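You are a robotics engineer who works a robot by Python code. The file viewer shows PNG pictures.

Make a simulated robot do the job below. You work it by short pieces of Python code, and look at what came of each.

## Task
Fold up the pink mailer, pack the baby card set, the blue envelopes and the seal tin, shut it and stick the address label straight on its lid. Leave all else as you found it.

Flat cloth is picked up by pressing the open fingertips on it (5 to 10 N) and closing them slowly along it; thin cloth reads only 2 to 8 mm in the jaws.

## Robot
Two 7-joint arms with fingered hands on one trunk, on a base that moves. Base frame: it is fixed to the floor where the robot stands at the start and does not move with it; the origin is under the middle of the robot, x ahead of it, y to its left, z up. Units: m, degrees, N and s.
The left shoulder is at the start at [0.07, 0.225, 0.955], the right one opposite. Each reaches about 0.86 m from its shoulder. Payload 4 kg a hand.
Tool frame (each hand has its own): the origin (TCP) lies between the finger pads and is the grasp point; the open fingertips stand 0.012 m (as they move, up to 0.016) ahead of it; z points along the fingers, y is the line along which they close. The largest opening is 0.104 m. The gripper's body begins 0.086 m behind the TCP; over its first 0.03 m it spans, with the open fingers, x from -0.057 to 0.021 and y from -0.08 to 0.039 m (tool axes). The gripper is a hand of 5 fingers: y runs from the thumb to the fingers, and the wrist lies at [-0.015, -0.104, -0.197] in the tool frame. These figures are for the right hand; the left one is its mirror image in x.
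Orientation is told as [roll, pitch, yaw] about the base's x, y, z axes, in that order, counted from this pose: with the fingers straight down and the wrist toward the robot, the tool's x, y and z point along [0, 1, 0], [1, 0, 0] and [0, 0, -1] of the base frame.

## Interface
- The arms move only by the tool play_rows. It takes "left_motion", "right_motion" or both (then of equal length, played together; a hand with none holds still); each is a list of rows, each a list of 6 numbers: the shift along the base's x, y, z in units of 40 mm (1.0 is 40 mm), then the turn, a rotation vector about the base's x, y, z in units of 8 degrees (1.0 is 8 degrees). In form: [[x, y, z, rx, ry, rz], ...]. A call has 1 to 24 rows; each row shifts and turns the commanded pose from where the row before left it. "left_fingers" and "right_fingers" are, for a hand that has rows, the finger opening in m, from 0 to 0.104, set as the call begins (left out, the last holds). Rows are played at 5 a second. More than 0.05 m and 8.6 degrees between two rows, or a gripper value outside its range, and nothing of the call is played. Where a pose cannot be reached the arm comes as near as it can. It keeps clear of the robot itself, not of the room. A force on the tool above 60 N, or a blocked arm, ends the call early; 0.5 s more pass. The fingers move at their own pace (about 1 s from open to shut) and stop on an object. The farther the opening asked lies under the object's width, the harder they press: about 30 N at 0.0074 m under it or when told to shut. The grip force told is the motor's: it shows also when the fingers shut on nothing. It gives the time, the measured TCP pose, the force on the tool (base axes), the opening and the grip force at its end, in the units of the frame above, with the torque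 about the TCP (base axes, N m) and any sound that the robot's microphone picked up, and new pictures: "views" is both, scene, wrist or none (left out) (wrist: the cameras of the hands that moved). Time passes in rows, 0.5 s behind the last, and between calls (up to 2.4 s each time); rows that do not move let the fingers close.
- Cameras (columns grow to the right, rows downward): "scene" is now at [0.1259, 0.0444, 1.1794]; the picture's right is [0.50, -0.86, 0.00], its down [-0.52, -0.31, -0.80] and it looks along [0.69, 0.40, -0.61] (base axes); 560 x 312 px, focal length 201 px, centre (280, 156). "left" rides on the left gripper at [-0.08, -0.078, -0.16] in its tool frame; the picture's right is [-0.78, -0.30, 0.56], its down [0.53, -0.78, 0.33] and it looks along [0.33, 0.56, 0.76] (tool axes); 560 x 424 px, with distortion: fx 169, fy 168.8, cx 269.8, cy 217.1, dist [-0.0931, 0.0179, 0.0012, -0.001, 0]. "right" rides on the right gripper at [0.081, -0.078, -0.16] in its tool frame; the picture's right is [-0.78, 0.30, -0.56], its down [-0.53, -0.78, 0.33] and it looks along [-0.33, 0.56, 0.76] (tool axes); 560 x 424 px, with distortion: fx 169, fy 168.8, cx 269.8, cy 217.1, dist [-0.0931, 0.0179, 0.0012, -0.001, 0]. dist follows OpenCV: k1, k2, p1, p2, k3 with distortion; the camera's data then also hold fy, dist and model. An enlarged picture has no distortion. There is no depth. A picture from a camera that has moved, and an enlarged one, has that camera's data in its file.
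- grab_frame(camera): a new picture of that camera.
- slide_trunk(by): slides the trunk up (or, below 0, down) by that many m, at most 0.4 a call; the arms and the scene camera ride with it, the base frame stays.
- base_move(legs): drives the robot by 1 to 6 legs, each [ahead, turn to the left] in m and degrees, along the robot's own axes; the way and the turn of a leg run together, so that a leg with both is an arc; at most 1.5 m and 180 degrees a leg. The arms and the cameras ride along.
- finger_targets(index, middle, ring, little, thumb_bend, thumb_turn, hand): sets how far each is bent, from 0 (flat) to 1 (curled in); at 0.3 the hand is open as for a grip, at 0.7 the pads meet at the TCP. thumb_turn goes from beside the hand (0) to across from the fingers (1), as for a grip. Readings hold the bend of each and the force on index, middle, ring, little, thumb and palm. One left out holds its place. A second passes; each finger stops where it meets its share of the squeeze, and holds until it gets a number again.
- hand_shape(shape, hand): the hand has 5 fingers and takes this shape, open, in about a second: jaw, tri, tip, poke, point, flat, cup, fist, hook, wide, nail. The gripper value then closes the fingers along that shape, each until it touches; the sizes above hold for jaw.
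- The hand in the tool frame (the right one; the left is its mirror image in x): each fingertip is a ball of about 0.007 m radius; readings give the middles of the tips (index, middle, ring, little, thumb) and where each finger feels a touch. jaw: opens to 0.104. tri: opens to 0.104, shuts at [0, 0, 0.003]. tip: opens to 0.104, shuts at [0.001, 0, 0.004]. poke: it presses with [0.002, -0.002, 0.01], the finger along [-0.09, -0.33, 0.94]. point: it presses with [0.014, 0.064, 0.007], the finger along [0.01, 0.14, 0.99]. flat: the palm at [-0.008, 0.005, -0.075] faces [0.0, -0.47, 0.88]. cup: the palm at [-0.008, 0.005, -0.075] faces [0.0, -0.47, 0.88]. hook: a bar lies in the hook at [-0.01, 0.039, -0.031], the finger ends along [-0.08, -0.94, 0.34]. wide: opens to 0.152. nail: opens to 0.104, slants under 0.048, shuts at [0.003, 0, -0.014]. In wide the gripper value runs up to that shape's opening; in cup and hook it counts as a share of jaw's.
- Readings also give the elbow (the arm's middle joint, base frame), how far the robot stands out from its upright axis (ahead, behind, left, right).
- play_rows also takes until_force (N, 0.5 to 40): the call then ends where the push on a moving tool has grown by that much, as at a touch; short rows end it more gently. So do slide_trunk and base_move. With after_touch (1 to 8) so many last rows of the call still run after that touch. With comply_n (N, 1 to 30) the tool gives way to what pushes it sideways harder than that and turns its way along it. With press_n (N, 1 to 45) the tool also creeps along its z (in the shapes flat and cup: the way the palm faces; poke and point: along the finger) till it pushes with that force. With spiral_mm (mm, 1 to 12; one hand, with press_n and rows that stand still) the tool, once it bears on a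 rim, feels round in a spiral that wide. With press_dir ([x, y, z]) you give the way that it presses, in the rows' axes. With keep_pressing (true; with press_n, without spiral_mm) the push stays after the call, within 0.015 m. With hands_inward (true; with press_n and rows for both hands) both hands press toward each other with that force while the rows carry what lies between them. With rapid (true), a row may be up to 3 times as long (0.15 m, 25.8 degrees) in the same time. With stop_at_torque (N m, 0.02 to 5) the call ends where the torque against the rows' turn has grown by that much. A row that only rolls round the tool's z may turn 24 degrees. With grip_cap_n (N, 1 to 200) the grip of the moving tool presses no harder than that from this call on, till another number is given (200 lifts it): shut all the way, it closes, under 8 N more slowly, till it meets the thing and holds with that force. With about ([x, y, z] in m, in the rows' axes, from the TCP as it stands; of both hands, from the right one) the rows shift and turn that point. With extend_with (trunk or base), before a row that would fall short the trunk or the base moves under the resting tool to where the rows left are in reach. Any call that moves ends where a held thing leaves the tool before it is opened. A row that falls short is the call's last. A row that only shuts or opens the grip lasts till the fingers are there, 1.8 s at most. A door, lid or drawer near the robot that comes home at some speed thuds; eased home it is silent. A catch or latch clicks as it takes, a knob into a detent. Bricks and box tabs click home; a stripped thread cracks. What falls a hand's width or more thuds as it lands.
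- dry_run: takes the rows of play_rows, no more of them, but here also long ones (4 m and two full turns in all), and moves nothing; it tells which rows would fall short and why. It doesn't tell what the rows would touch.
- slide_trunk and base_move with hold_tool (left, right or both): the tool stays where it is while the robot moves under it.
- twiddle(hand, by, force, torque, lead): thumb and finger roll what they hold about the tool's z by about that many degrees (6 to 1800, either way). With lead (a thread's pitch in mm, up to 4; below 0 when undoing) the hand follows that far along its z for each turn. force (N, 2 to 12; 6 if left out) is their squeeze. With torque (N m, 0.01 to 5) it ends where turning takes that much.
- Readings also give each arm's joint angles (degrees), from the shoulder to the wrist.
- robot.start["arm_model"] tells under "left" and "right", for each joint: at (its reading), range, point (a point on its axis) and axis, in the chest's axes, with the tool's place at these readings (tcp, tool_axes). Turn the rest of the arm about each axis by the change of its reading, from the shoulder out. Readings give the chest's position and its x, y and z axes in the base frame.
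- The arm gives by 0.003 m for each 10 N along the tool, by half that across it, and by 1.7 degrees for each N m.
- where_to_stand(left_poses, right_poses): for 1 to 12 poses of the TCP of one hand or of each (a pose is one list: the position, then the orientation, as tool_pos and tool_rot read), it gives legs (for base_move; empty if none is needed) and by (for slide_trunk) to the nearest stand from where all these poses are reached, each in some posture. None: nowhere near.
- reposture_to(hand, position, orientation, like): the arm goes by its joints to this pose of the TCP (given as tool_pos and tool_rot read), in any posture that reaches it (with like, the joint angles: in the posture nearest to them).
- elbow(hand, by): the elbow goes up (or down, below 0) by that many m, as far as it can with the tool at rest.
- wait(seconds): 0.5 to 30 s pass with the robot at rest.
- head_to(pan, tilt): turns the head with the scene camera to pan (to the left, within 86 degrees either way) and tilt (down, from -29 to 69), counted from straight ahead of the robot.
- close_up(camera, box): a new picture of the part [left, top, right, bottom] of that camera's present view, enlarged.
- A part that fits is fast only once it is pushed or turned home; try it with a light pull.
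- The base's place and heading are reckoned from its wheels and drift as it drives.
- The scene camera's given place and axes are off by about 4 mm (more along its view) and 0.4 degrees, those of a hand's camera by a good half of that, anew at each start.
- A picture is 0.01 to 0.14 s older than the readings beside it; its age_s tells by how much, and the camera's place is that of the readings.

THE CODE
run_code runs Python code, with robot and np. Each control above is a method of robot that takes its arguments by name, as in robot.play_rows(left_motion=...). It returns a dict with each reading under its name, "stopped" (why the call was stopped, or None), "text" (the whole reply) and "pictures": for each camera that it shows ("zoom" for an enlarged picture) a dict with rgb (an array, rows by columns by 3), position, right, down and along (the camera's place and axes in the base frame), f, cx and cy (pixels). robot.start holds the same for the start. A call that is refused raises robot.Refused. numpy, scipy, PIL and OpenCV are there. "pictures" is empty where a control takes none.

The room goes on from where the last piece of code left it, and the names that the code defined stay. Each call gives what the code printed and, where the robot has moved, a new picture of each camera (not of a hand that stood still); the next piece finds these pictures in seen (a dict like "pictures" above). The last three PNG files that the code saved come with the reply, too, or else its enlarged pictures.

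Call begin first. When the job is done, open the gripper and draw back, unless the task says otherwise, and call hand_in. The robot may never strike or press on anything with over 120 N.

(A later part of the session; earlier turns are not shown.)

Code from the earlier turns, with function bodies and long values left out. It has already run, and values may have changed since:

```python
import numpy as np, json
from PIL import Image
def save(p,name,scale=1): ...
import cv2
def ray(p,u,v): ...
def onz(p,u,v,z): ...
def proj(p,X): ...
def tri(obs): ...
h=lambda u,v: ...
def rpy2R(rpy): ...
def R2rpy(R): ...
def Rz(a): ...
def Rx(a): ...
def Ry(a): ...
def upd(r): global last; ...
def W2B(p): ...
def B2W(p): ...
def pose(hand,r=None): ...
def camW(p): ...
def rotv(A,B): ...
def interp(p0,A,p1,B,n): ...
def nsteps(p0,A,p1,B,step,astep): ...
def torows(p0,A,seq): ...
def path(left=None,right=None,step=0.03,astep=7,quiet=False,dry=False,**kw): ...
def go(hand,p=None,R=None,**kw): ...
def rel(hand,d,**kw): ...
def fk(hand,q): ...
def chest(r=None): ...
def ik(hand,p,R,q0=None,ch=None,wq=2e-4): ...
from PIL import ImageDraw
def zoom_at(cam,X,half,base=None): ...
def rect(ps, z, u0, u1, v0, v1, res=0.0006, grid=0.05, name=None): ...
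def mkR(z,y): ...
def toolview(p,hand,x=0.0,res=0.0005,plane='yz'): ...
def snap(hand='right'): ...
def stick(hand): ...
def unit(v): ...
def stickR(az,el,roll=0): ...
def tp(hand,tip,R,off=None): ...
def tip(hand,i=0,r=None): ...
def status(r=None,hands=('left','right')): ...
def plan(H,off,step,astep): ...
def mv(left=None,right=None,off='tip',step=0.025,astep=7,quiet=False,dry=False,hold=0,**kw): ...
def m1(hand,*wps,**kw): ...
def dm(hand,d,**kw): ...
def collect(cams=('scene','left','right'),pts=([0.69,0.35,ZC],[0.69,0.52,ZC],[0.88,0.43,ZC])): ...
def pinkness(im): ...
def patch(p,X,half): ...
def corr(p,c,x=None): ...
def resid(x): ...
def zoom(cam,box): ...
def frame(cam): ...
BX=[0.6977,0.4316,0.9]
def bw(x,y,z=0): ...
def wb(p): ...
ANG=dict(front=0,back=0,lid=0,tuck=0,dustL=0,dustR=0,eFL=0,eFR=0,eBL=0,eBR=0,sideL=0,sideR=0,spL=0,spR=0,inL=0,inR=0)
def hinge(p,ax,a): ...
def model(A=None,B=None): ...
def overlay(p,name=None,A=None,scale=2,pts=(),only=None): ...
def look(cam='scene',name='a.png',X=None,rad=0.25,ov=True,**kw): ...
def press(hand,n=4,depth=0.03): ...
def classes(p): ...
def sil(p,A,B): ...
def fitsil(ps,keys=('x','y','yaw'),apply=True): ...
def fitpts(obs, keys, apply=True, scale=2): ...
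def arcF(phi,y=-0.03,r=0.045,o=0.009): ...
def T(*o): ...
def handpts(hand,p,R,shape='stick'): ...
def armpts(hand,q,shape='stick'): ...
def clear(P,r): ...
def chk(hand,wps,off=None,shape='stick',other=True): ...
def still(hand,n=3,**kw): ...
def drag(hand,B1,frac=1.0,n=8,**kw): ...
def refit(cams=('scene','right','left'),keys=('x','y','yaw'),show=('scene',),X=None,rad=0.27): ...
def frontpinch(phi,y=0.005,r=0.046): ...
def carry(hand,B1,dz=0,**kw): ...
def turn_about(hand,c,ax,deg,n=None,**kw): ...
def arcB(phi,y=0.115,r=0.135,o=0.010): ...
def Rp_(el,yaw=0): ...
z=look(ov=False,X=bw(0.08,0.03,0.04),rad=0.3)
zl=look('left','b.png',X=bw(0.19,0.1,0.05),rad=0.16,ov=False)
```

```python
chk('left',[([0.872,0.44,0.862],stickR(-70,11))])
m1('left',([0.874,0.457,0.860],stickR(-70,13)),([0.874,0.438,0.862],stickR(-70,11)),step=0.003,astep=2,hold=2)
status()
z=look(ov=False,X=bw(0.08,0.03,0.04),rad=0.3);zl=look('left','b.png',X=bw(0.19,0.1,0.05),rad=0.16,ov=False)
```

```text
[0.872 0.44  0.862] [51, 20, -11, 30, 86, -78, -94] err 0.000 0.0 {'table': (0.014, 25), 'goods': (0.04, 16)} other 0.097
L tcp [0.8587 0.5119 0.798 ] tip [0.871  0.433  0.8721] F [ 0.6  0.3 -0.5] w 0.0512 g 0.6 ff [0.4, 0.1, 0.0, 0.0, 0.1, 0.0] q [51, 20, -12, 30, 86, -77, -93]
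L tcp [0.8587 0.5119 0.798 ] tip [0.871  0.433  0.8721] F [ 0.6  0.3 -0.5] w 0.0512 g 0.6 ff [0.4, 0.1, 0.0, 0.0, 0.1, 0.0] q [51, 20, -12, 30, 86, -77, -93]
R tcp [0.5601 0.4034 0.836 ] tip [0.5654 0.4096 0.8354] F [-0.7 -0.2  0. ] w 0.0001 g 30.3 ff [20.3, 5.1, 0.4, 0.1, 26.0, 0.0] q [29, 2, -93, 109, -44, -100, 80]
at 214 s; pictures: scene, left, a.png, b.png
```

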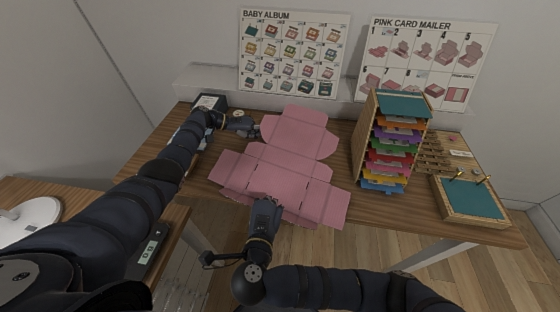

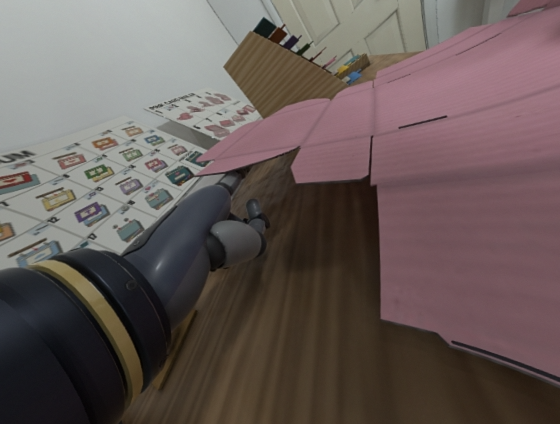

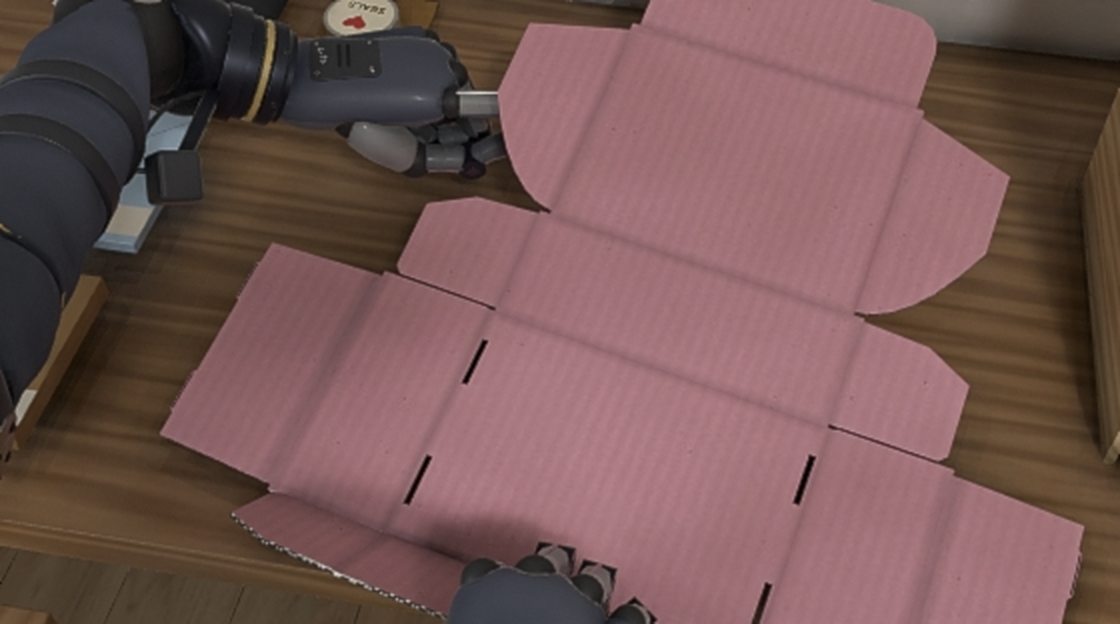

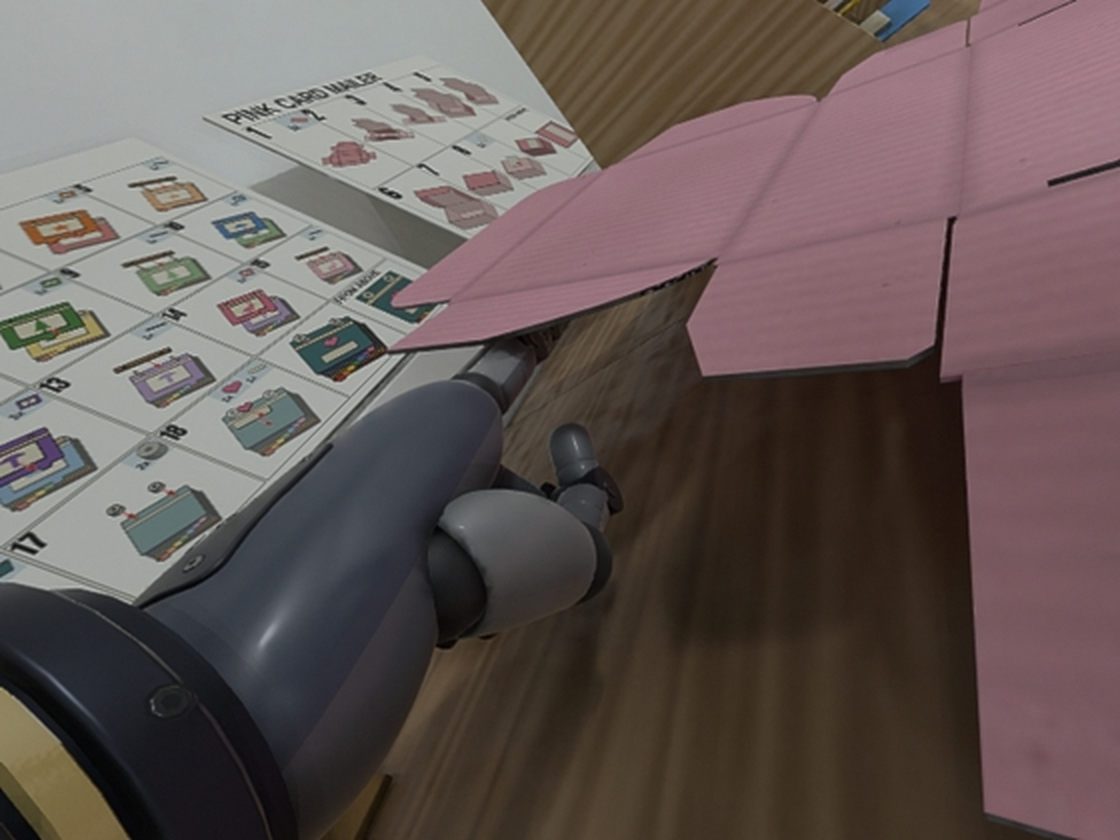

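```python
still('right',5,right_fingers=0.03)
p,R=pose('right')
m1('right',p-R[:,2]*0.03+[0,0,0.012],([0.575,0.40,0.90],Rp_(75,0)),off='tcp',step=0.012)
m1('right',([0.635,0.385,0.895],Rp_(85,5)),off='tcp',step=0.015,right_fingers=0.06,hold=2)
z=look(ov=False,X=bw(0.05,0.0,0.04),rad=0.3);zl=look('left','b.png',X=bw(0.05,0.0,0.03),rad=0.2,ov=False);zr=look('right','c.png',X=bw(0.05,0.05,0.03),rad=0.2,ov=False)
```

```text
R tcp [0.56   0.4036 0.8356] tip [0.5808 0.4103 0.8454] F [-0.  -0.1  0.1] w 0.03 g 0.0 ff [0.0, 0.0, 0.1, 0.1, 0.0, 0.0] q [29, 2, -93, 109, -44, -100, 80]
R tcp [0.5485 0.4028 0.8631] tip [0.5693 0.4096 0.8728] F [-0.5 -0.7 -0.6] w 0.03 g 0.0 ff [0.0, 0.0, 0.0, 0.0, 0.1, 0.0] q [26, 1, -90, 113, -47, -101, 73]
  >> None ["right hand out of reach, approached as far as the arm can: row 4 (row 4: the arm would meet the robot's body; short by 0.009 m and 0.0 degrees)"]
Traceback (most recent call last):
  File "code49", line 4, in <module>
    m1('right',p-R[:,2]*0.03+[0,0,0.012],([0.575,0.40,0.90],Rp_(75,0)),off='tcp',step=0.012)
    ~~^^^^^^^^^^^^^^^^^^^^^^^^^^^^^^^^^^^^^^^^^^^^^^^^^^^^^^^^^^^^^^^^^^^^^^^^^^^^^^^^^^^^^^
  File "code20", line 36, in m1
    def m1(hand,*wps,**kw): return mv(**{hand:[w if isinstance(w,tuple) else (w,None) for w in wps]},**kw)
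                                   ~~^^^^^^^^^^^^^^^^^^^^^^^^^^^^^^^^^^^^^^^^^^^^^^^^^^^^^^^^^^^^^^^^^^^^^
  File "code20", line 34, in mv
    if bad: raise RuntimeError('out of reach')
            ^^^^^^^^^^^^^^^^^^^^^^^^^^^^^^^^^^
RuntimeError: out of reach
at 217 s; pictures: scene, right, left
```

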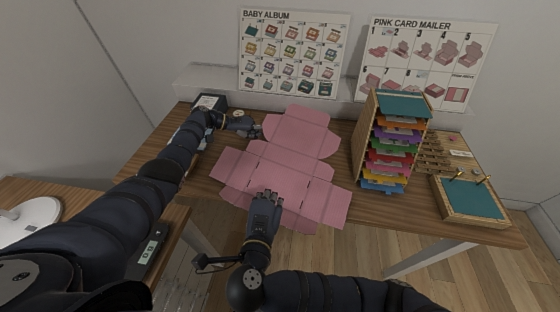

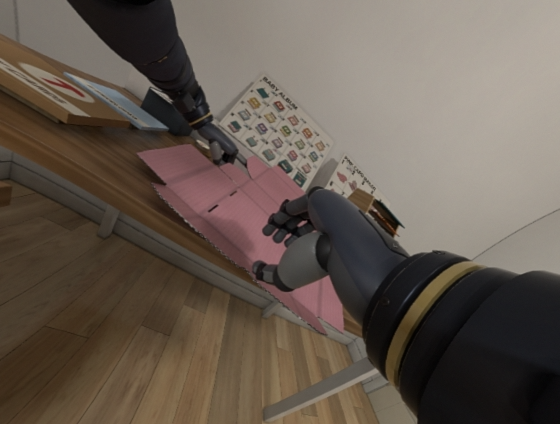

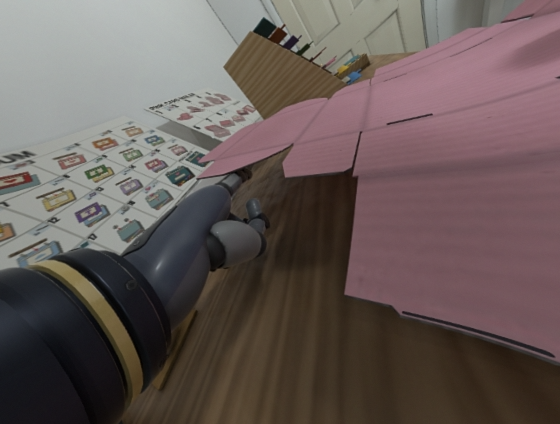

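```python
m1('right',([0.565,0.40,0.875],Rp_(68,3)),([0.635,0.385,0.885],Rp_(85,5)),off='tcp',step=0.015)
still('right',4,right_fingers=0.06)
z=look(ov=False,X=bw(0.05,0.0,0.04),rad=0.3);zl=look('left','b.png',X=bw(0.0,0.0,0.03),rad=0.2,ov=False);zr=look('right','c.png',X=bw(0.05,0.05,0.03),rad=0.2,ov=False)
```

```text
R tcp [0.6343 0.3862 0.8865] tip [0.6569 0.3939 0.8844] F [-0.4  0.2  0.7] w 0.03 g 0.0 ff [0.0, 0.1, 0.0, 0.1, 0.1, 0.0] q [38, -2, -63, 108, -3, -104, 57]
R tcp [0.6342 0.3862 0.8865] tip [0.6699 0.3954 0.8866] F [ 0.1 -0.3  0. ] w 0.0591 g 0.2 ff [0.1, 0.1, 0.0, 0.1, 0.0, 0.0] q [38, -2, -63, 108, -3, -104, 58]
at 220 s; pictures: scene, right, a.png, b.png, c.png
```

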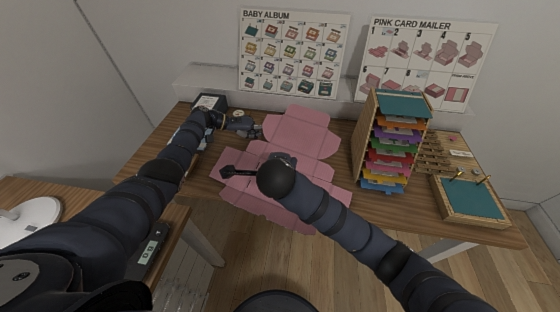

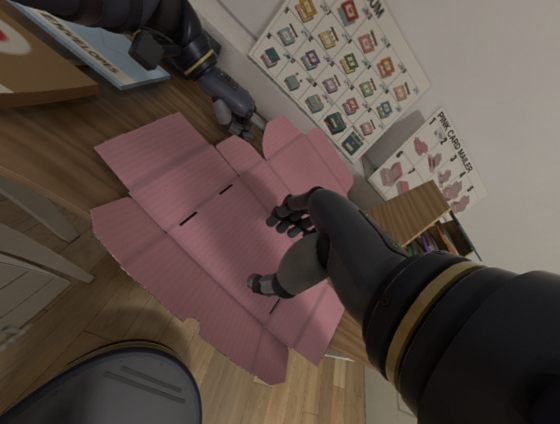

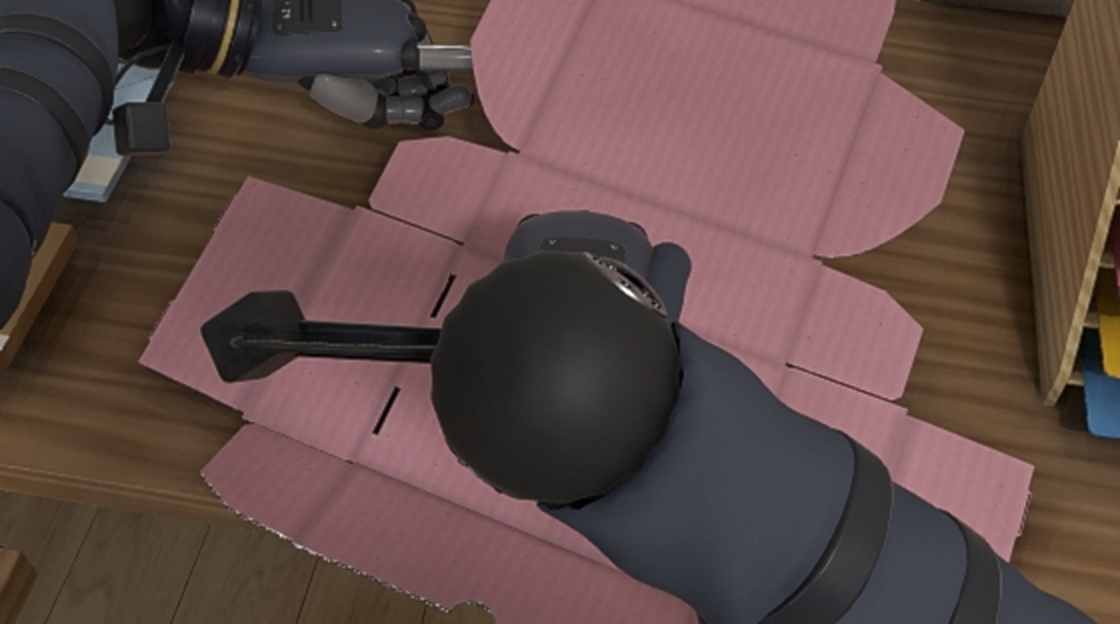

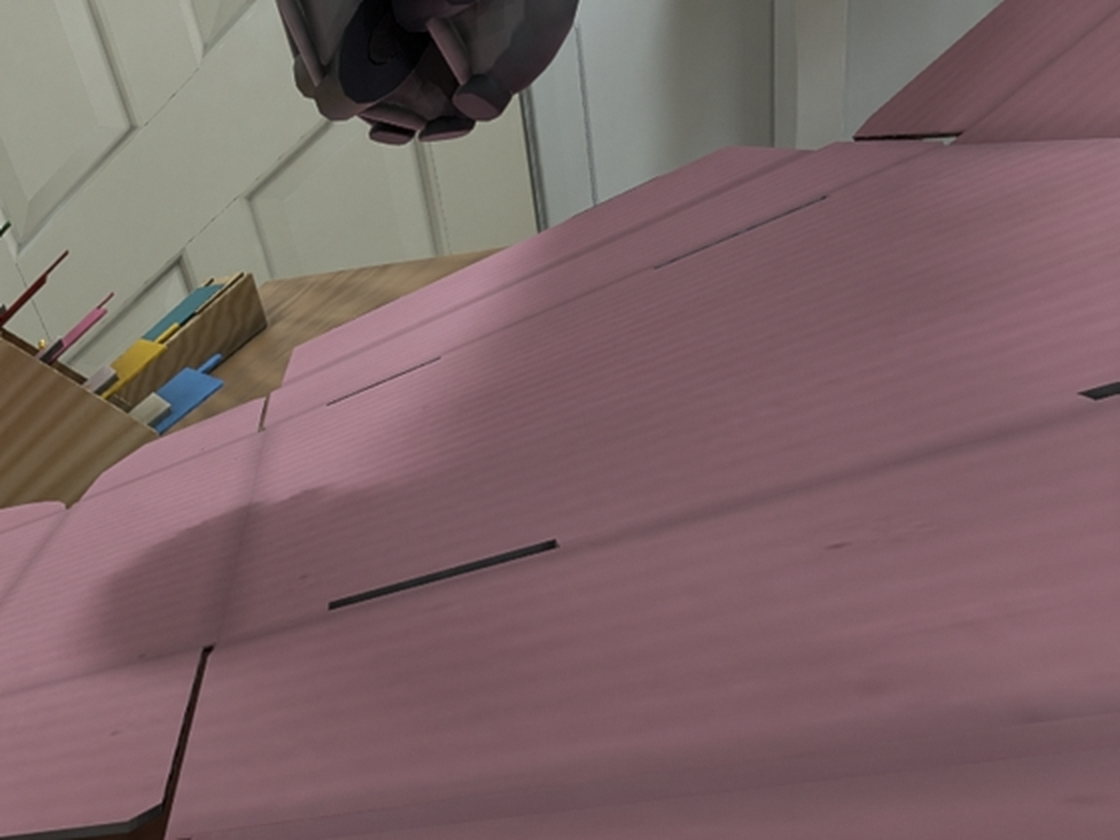

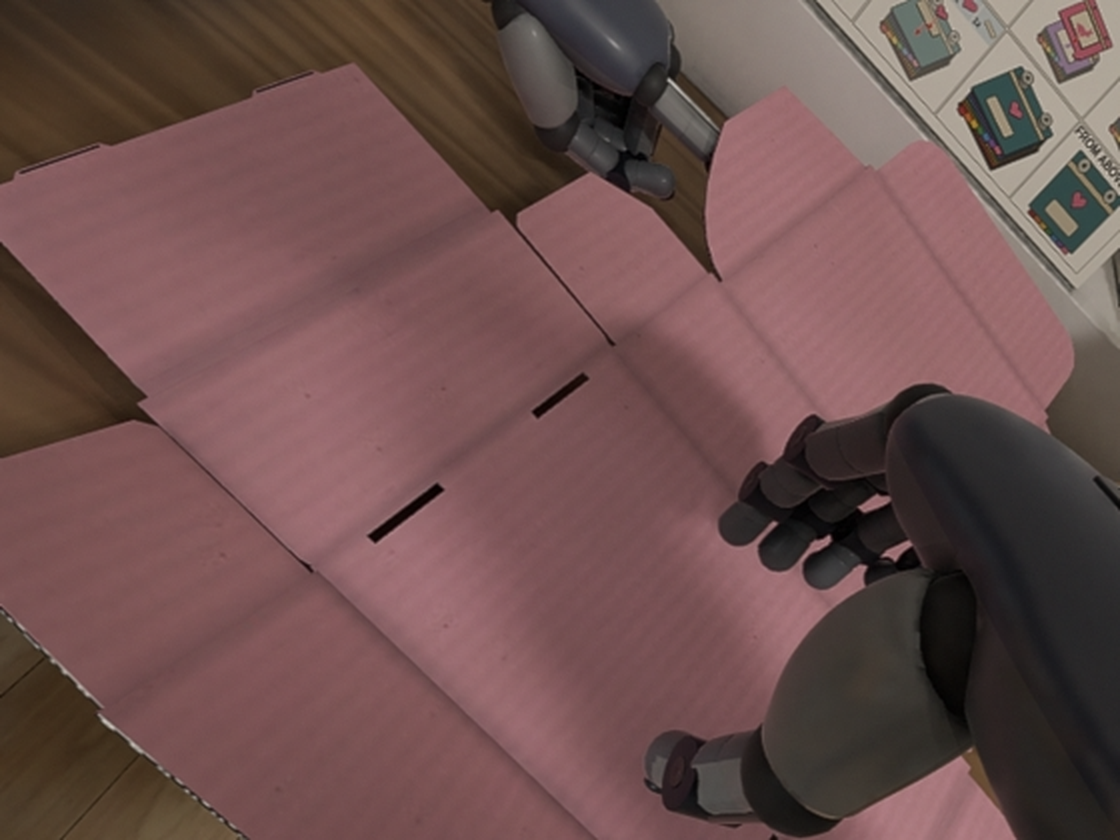

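```python
bl,e1=T((z,463,243),(zl,208,648),(zr,613,345));fl,e2=T((z,351,462),(zr,312,571));br,e3=T((z,786,365),(zl,262,431))
print(bl,e1,fl,e2,br,e3)
yaw=np.degrees(np.arctan2(-(bl-br)[0],(bl-br)[1]));c=(fl+br)/2;print(yaw,c)
BX[:]=[c[0]+0.002,c[1],yaw];ANG.update(front=28,back=22)
Rh=Rp_(90,yaw+8)
m1('right',(bw(-0.014,0.015,0.06),Rh),off='tcp',step=0.015)
m1('right',bw(-0.014,0.015,0.014),off='tcp',step=0.004)
still('right',8,press_n=12,press_dir=[0,0,-1],keep_pressing=True)
status(None,['left'])
ps=refit(keys=('x','y','yaw','front','back','lid'),show=('scene','left'),X=bw(0.06,0,0.04),rad=0.3)
```

```text
[0.7397 0.4598 0.8456] [0.0008, 0.0007, 0.0003] [0.61   0.4865 0.8194] [0.0008, 0.0008] [0.7025 0.2753 0.8315] [0.0004, 0.0004]
-11.399485041786035 [0.6562 0.3809 0.8255]
R tcp [0.648  0.3972 0.8607] tip [0.6845 0.4012 0.8575] F [ 0.7  0.5 -0.7] w 0.0591 g 0.1 ff [0.1, 0.0, 0.1, 0.0, 0.0, 0.1] q [42, -5, -65, 98, 1, -105, 67]
R tcp [0.6474 0.3983 0.8155] tip [0.6839 0.4022 0.8126] F [ 0.4 -1.5  3.8] w 0.0595 g 0.1 ff [1.1, 2.2, 0.1, 0.0, 0.0, 0.0] q [46, -1, -75, 94, 8, -98, 77]
R tcp [0.6488 0.3993 0.8127] tip [0.6864 0.404  0.8097] F [ 0.1 -1.  10.5] w 0.06 g 0.1 ff [0.1, 3.7, 0.0, 0.0, 10.0, 0.0] q [46, -1, -75, 94, 8, -98, 77]
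L tcp [0.859  0.5127 0.7996] tip [0.8643 0.433  0.8659] F [ 0.6  0.5 -0.8] w 0.0473 g 0.9 ff [0.9, 0.1, 0.0, 0.1, 0.1, 0.1] q [51, 20, -12, 30, 86, -77, -93]
fit [  0.6597   0.3845 -13.6738] {'front': np.float64(24.5), 'back': np.float64(27.6), 'lid': np.float64(15.1)} 49639.0
at 227 s; pictures: scene, right, left, a.png, b.png
```

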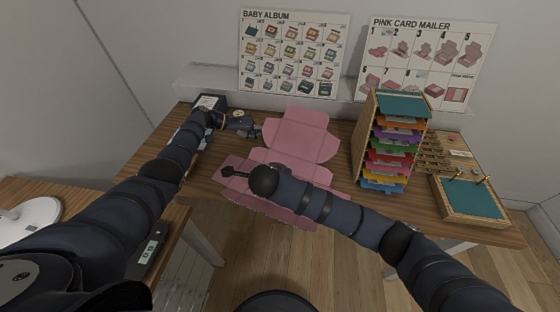

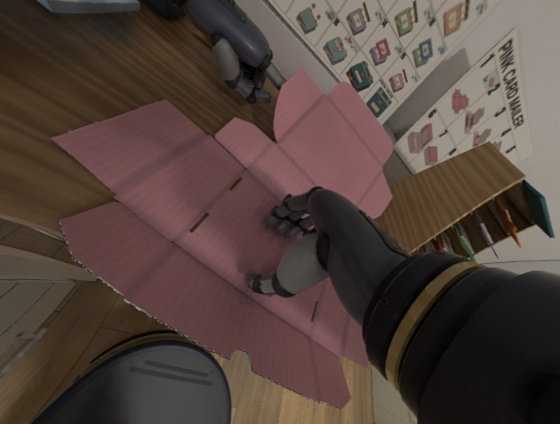

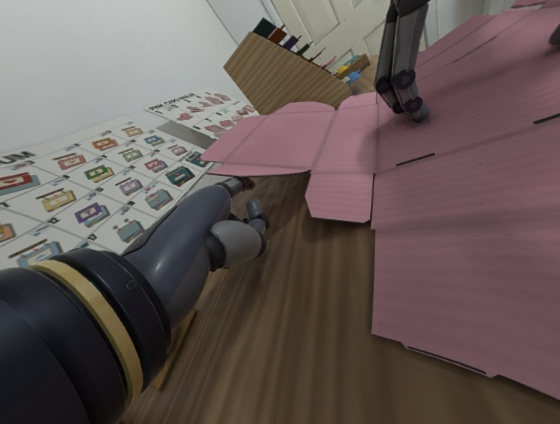

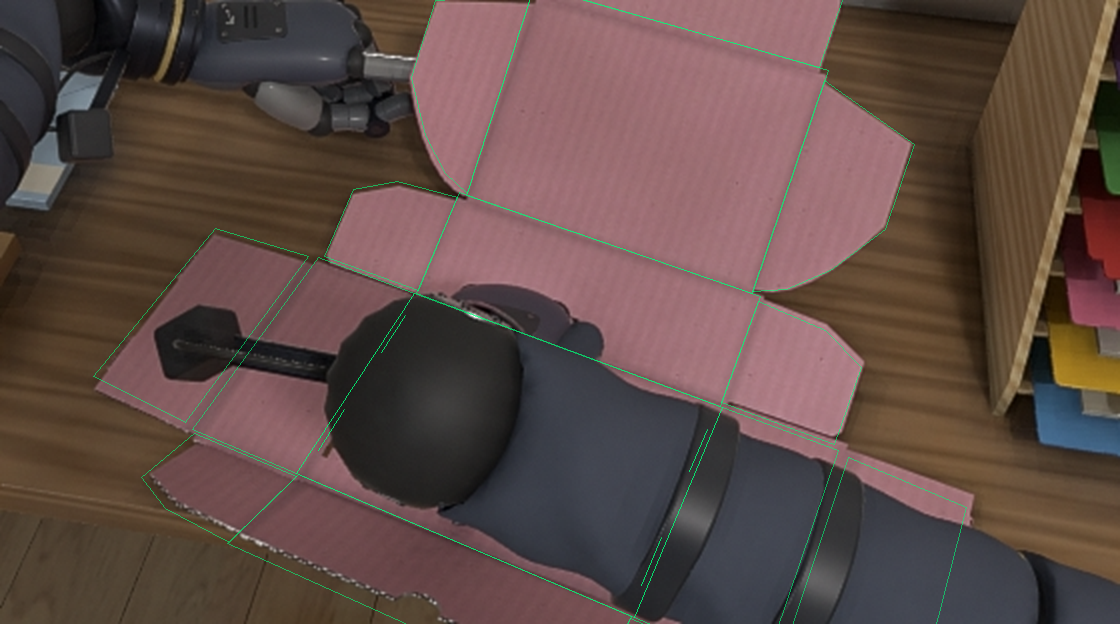

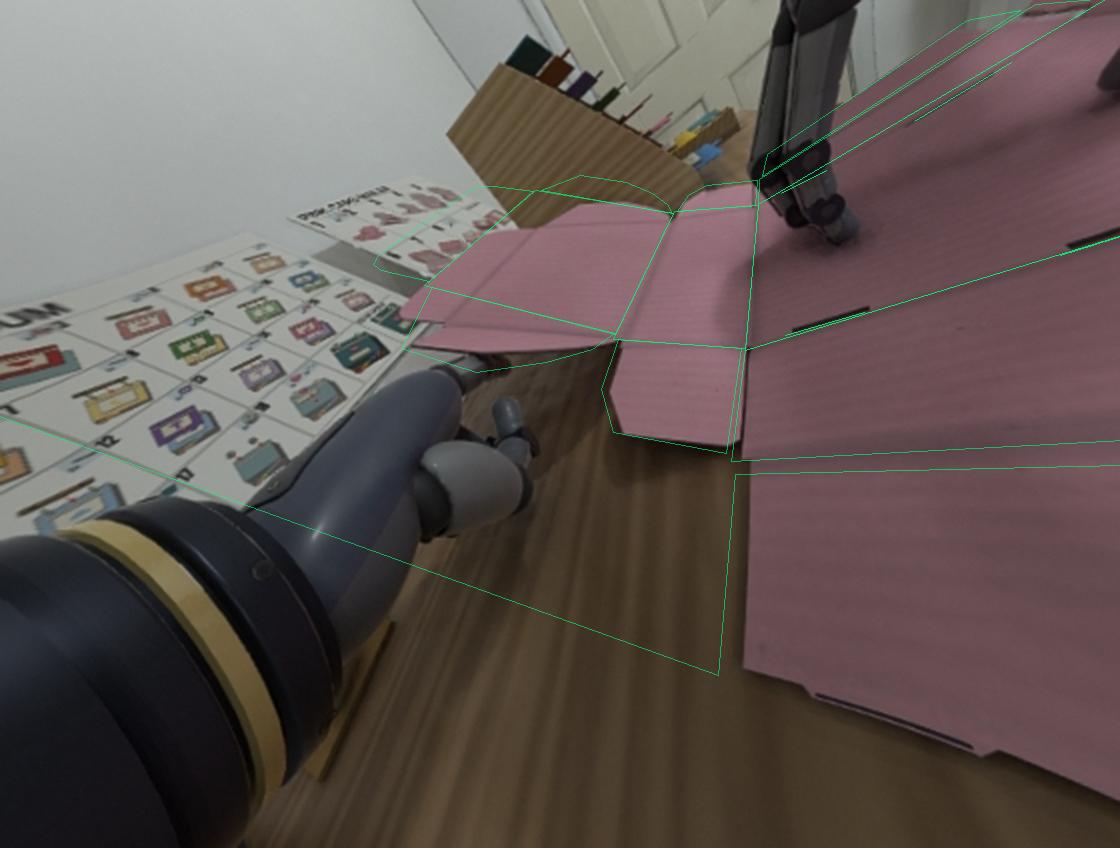

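```python
def clipnear(p,P,e=0.02):
    d=(P-p['position'])@p['along']-e
    if (d>0).all(): return P
    o=[]
    for i in range(len(P)):
        j=(i+1)%len(P)
        if d[i]>0:o.append(P[i])
        if d[i]*d[j]<0:o.append(P[i]+(P[j]-P[i])*d[i]/(d[i]-d[j]))
    return np.array(o)
def pin(p,P):
    X=P-p['position'];zc=X@p['along'];return np.stack([p['cx']+p['f']*(X@p['right'])/zc,p['cy']+p['f']*(X@p['down'])/zc],1)
def sil(p,A,B):
    im=np.zeros(p['rgb'].shape[:2],'uint8')
    M=model(A,B);polys=[M[n] for n in M if not n.startswith('slot')]+[np.array([M['side'+s][1],M['side'+s][2],M['in'+s][3],M['in'+s][0]]) for s in 'LR']
    for P in polys:
        P=clipnear(p,P)
        if len(P)>2: cv2.fillPoly(im,[np.round(pin(p,P)*16).astype('int32')],255,cv2.LINE_8,4)
    return im>0
def overlay(p,name=None,A=None,scale=2,pts=(),only=None):
    im=Image.fromarray(p['rgb']).resize((p['rgb'].shape[1]*scale,p['rgb'].shape[0]*scale),Image.LANCZOS);d=ImageDraw.Draw(im,'RGBA')
    for n,P in model(A).items():
        if only is not None and n not in only: continue
        P=clipnear(p,P)
        if len(P)<2: continue
        uv=(pin(p,P)+0.5)*scale-0.5;d.line([tuple(x) for x in uv]+[tuple(uv[0])],fill=(0,255,120,130),width=1)
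    for X in pts:
        u,v=(proj(p,X)[0]+0.5)*scale-0.5;d.ellipse([u-3,v-3,u+3,v+3],fill=(255,255,0,255))
    if name: im.save(name)
    return im
def shot(c,X=None,rad=0.27):
    b=frame(c);X=bw(0,0,0.04) if X is None else X
    half=min(170,max(47,rad/np.linalg.norm(X-b['position'])*b['f']))
    u,v=proj(b,X)[0];Hh,Ww=b['rgb'].shape[:2];hh=half*Hh/Ww
    u=np.clip(u,half,Ww-half);v=np.clip(v,hh,Hh-hh)
    return zoom(c,[u-half,v-hh,u+half,v+hh])
def refit(cams=('scene','right','left'),keys=('x','y','yaw'),show=('scene',),X=None,rad=0.27):
    ps={c:shot(c,X,rad) for c in set(cams)|set(show)}
    if keys: fitsil([ps[c] for c in cams],keys)
    for c,n in zip(show,'abc'): overlay(ps[c],n+'.png')
    return ps
BX[:]=[0.66,0.382,-11.4];ANG.update(front=30,back=30,lid=0)
ps=refit(keys=('x','y','yaw','front','back','lid','dustL'),show=('scene','left'),X=bw(0.06,0,0.04),rad=0.3)
print(wb(tip('left')),[wb(tip('right',i)) for i in (0,1,4)])
W=[(arcB(a,y=0.095,r=0.14,o=0.011),stickR(az,el)) for a,az,el in [(35,-74,11),(50,-82,11),(65,-90,11),(80,-97,11),(95,-103,11),(110,-105,11)]]
chk('left',W)
```

```text
fit [  0.6603   0.3804 -11.9158] {'front': np.float64(34.2), 'back': np.float64(24.8), 'lid': np.float64(5.9), 'dustL': np.float64(23.7)} 6693.0
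[0.1888 0.0936 0.0644] [array([0.0207, 0.0285, 0.0082]), array([0.0229, 0.0109, 0.0082]), array([-0.0534,  0.0093,  0.0078])]
[0.863 0.435 0.873] [54, 20, -12, 26, 86, -81, -96] err 0.000 0.0 {'table': (0.025, 25)} other 0.062
[0.841 0.439 0.902] [60, 20, -14, 20, 85, -90, -100] err 0.000 0.0 {} other 0.066
[0.812 0.445 0.924] [63, 21, -16, 19, 85, -98, -103] err 0.000 0.0 {} other 0.072
[0.779 0.452 0.937] [61, 22, -16, 26, 86, -105, -102] err 0.000 0.0 {} other 0.077
[0.743 0.46  0.942] [56, 24, -16, 35, 88, -110, -100] err 0.000 0.0 {} other 0.081
[0.708 0.467 0.937] [48, 27, -13, 48, 91, -112, -95] err 0.000 0.0 {} other 0.064
at 229 s; pictures: a.png, b.png
```

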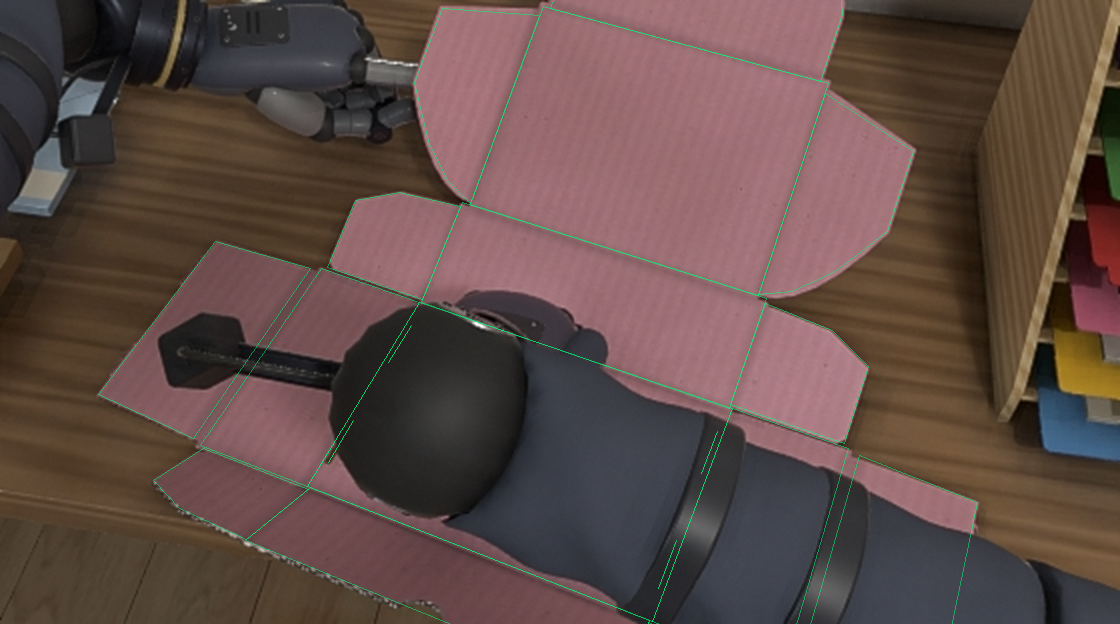

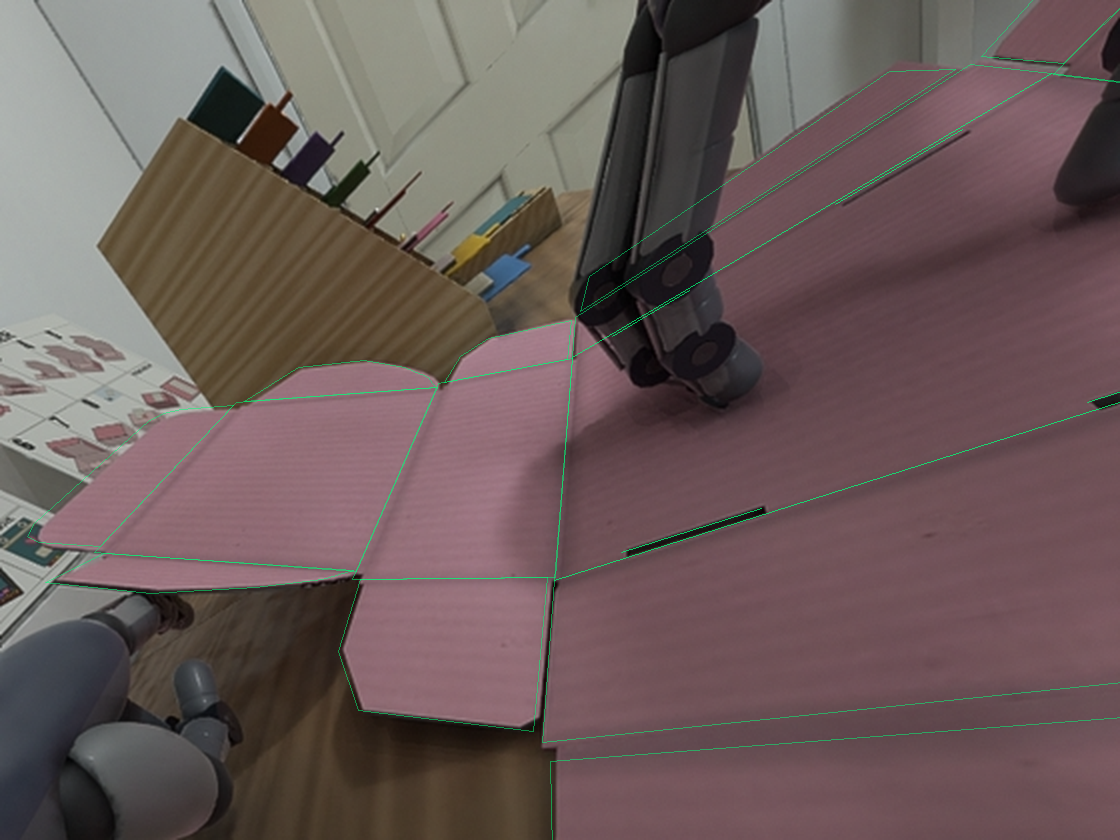

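```python
for sg in (1,-1):
    print(sg,stickR(-90,0,sg*45)@np.array([0,0.6,-0.8]))
def WB(a,az,el,roll,y=0.072,r=0.13): return (arcB(a,y=y,r=r,o=0.011),stickR(az,el,roll))
W=[WB(34,-78,10,0,r=0.136),WB(48,-84,10,15),WB(62,-90,10,28),WB(78,-97,10,40),WB(94,-103,10,50),WB(110,-106,10,55)]
chk('left',W)
```

```text
1 [-0.7071  0.      0.7071]
-1 [0.7071 0.     0.7071]
[0.856 0.413 0.868] [61, 16, -13, 11, 85, -83, -106] err 0.000 0.0 {'table': (0.019, 25)} other 0.045
[0.833 0.418 0.891] [55, 19, -13, 28, 86, -86, -112] err 0.000 0.0 {} other 0.057
[0.809 0.423 0.911] [53, 21, -12, 37, 88, -90, -121] err 0.000 0.0 {} other 0.067
[0.777 0.429 0.926] [51, 22, -11, 44, 90, -94, -130] err 0.000 0.0 {} other 0.077
[0.742 0.437 0.932] [47, 23, -9, 51, 94, -98, -138] err 0.000 0.0 {} other 0.064
[0.706 0.444 0.927] [41, 25, -7, 60, 96, -100, -140] err 0.000 0.0 {} other 0.042
at 229 s; pictures: none, as the robot has not moved
```

```python
m1('left',WB(33,-77,10,0,y=0.08,r=0.136),W[1],step=0.005,astep=3,hold=2)
m1('left',W[2],W[3],step=0.005,astep=3,hold=2)
status(None,['right'])
ANG.update(back=70,lid=10)
ps=refit(keys=('x','y','yaw','back','lid','dustL'),show=('scene','left'),X=bw(0.06,0,0.08),rad=0.32)
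```

```text
L tcp [0.8568 0.4931 0.8314] tip [0.8382 0.4189 0.8819] F [ 1.  -0.3 -0.4] w 0.0412 g 0.3 ff [0.7, 0.0, 0.1, 0.1, 0.0, 0.0] q [55, 19, -12, 29, 85, -86, -111]
L tcp [0.8441 0.4913 0.8857] tip [0.7858 0.4283 0.9302] F [0.8 0.1 0. ] w 0.0438 g 0.6 ff [0.6, 0.1, 0.0, 0.0, 0.0, 0.0] q [51, 22, -12, 44, 92, -94, -130]
R tcp [0.6487 0.3991 0.8127] tip [0.6837 0.4027 0.8095] F [ 1.6 -0.1 11.5] w 0.0546 g 0.5 ff [4.9, 0.5, 0.0, 0.1, 6.1, 0.0] q [46, -1, -75, 94, 8, -98, 77]
fit [  0.659    0.3808 -12.0923] {'back': np.float64(78.5), 'lid': np.float64(4.3), 'dustL': np.float64(38.0)} 9297.0
at 237 s; pictures: scene, right, left, a.png, b.png
```

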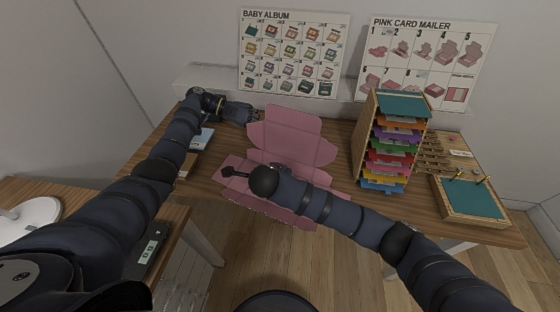

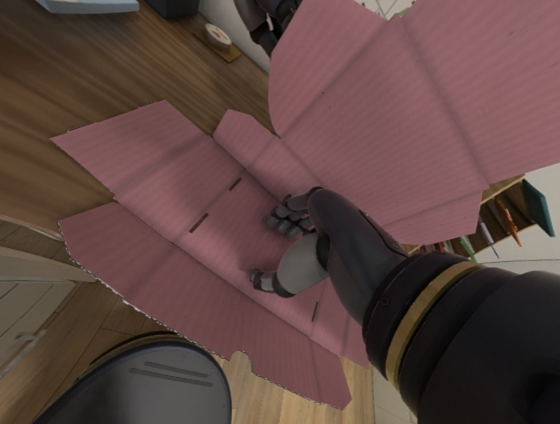

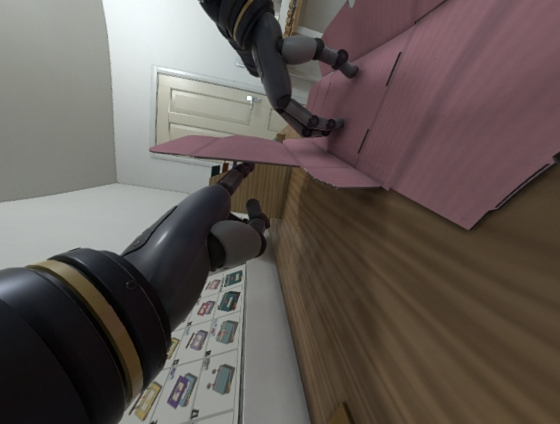

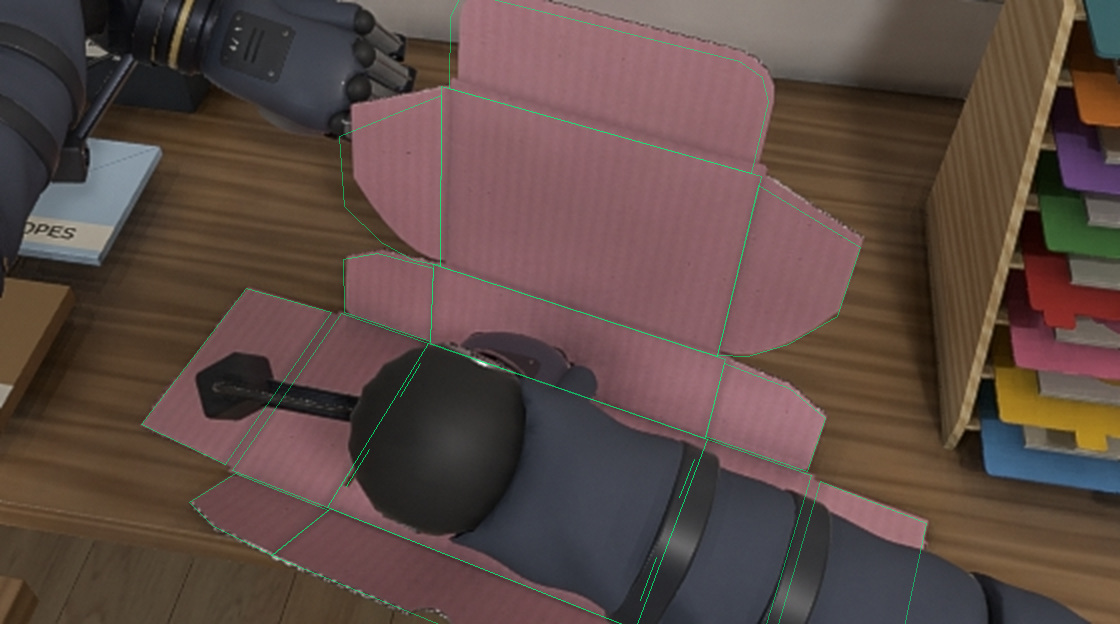

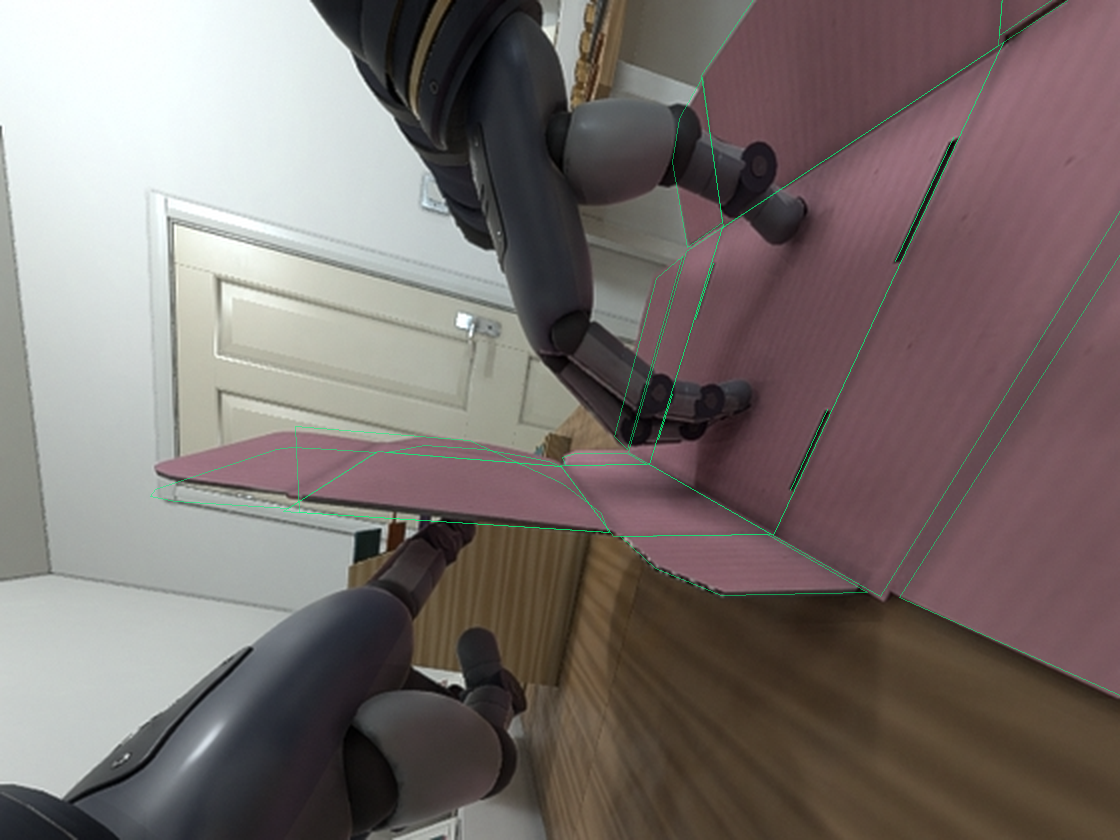

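```python
ANG.update(dustL=10,tuck=8)
m1('left',W[4],W[5],step=0.005,astep=3,hold=4)
status(None,['right'])
ANG.update(back=105,lid=5)
ps=refit(keys=('back','lid','tuck'),show=(),X=bw(0.04,0,0.1),rad=0.32);overlay(ps['left'],'c.png')
m1('left',W[4],W[3],WB(66,-92,10,30),step=0.006,astep=3,hold=4)
ANG.update(back=85,lid=2)
ps=refit(keys=('back','lid','tuck','dustL'),show=('scene','left'),X=bw(0.06,0,0.1),rad=0.32)
```

```text
L tcp [0.7917 0.4898 0.9051] tip [0.7151 0.4412 0.9333] F [ 0.7 -0.1  0.4] w 0.0433 g 0.8 ff [0.5, 0.1, 0.1, 0.0, 0.0, 0.0] q [41, 26, -8, 61, 97, -100, -140]
R tcp [0.6485 0.3991 0.8127] tip [0.6835 0.4027 0.8095] F [ 1.1 -0.3 11.5] w 0.0548 g 0.9 ff [4.9, 0.6, 0.1, 0.0, 6.0, 0.0] q [46, -1, -75, 94, 8, -98, 77]
fit [  0.659    0.3808 -12.0923] {'back': np.float64(102.9), 'lid': np.float64(4.1), 'tuck': np.float64(2.6)} 7334.0
L tcp [0.8521 0.4938 0.8651] tip [0.7989 0.4255 0.9137] F [ 0.3 -0.2 -0. ] w 0.0454 g 0.1 ff [0.1, 0.1, 0.1, 0.1, 0.1, 0.0] q [53, 21, -12, 38, 89, -91, -123]
fit [  0.659    0.3808 -12.0923] {'back': np.float64(70.3), 'lid': np.float64(-2.7), 'tuck': np.float64(3.8), 'dustL': np.float64(12.5)} 6428.0
at 249 s; pictures: scene, left, c.png, a.png, b.png
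```

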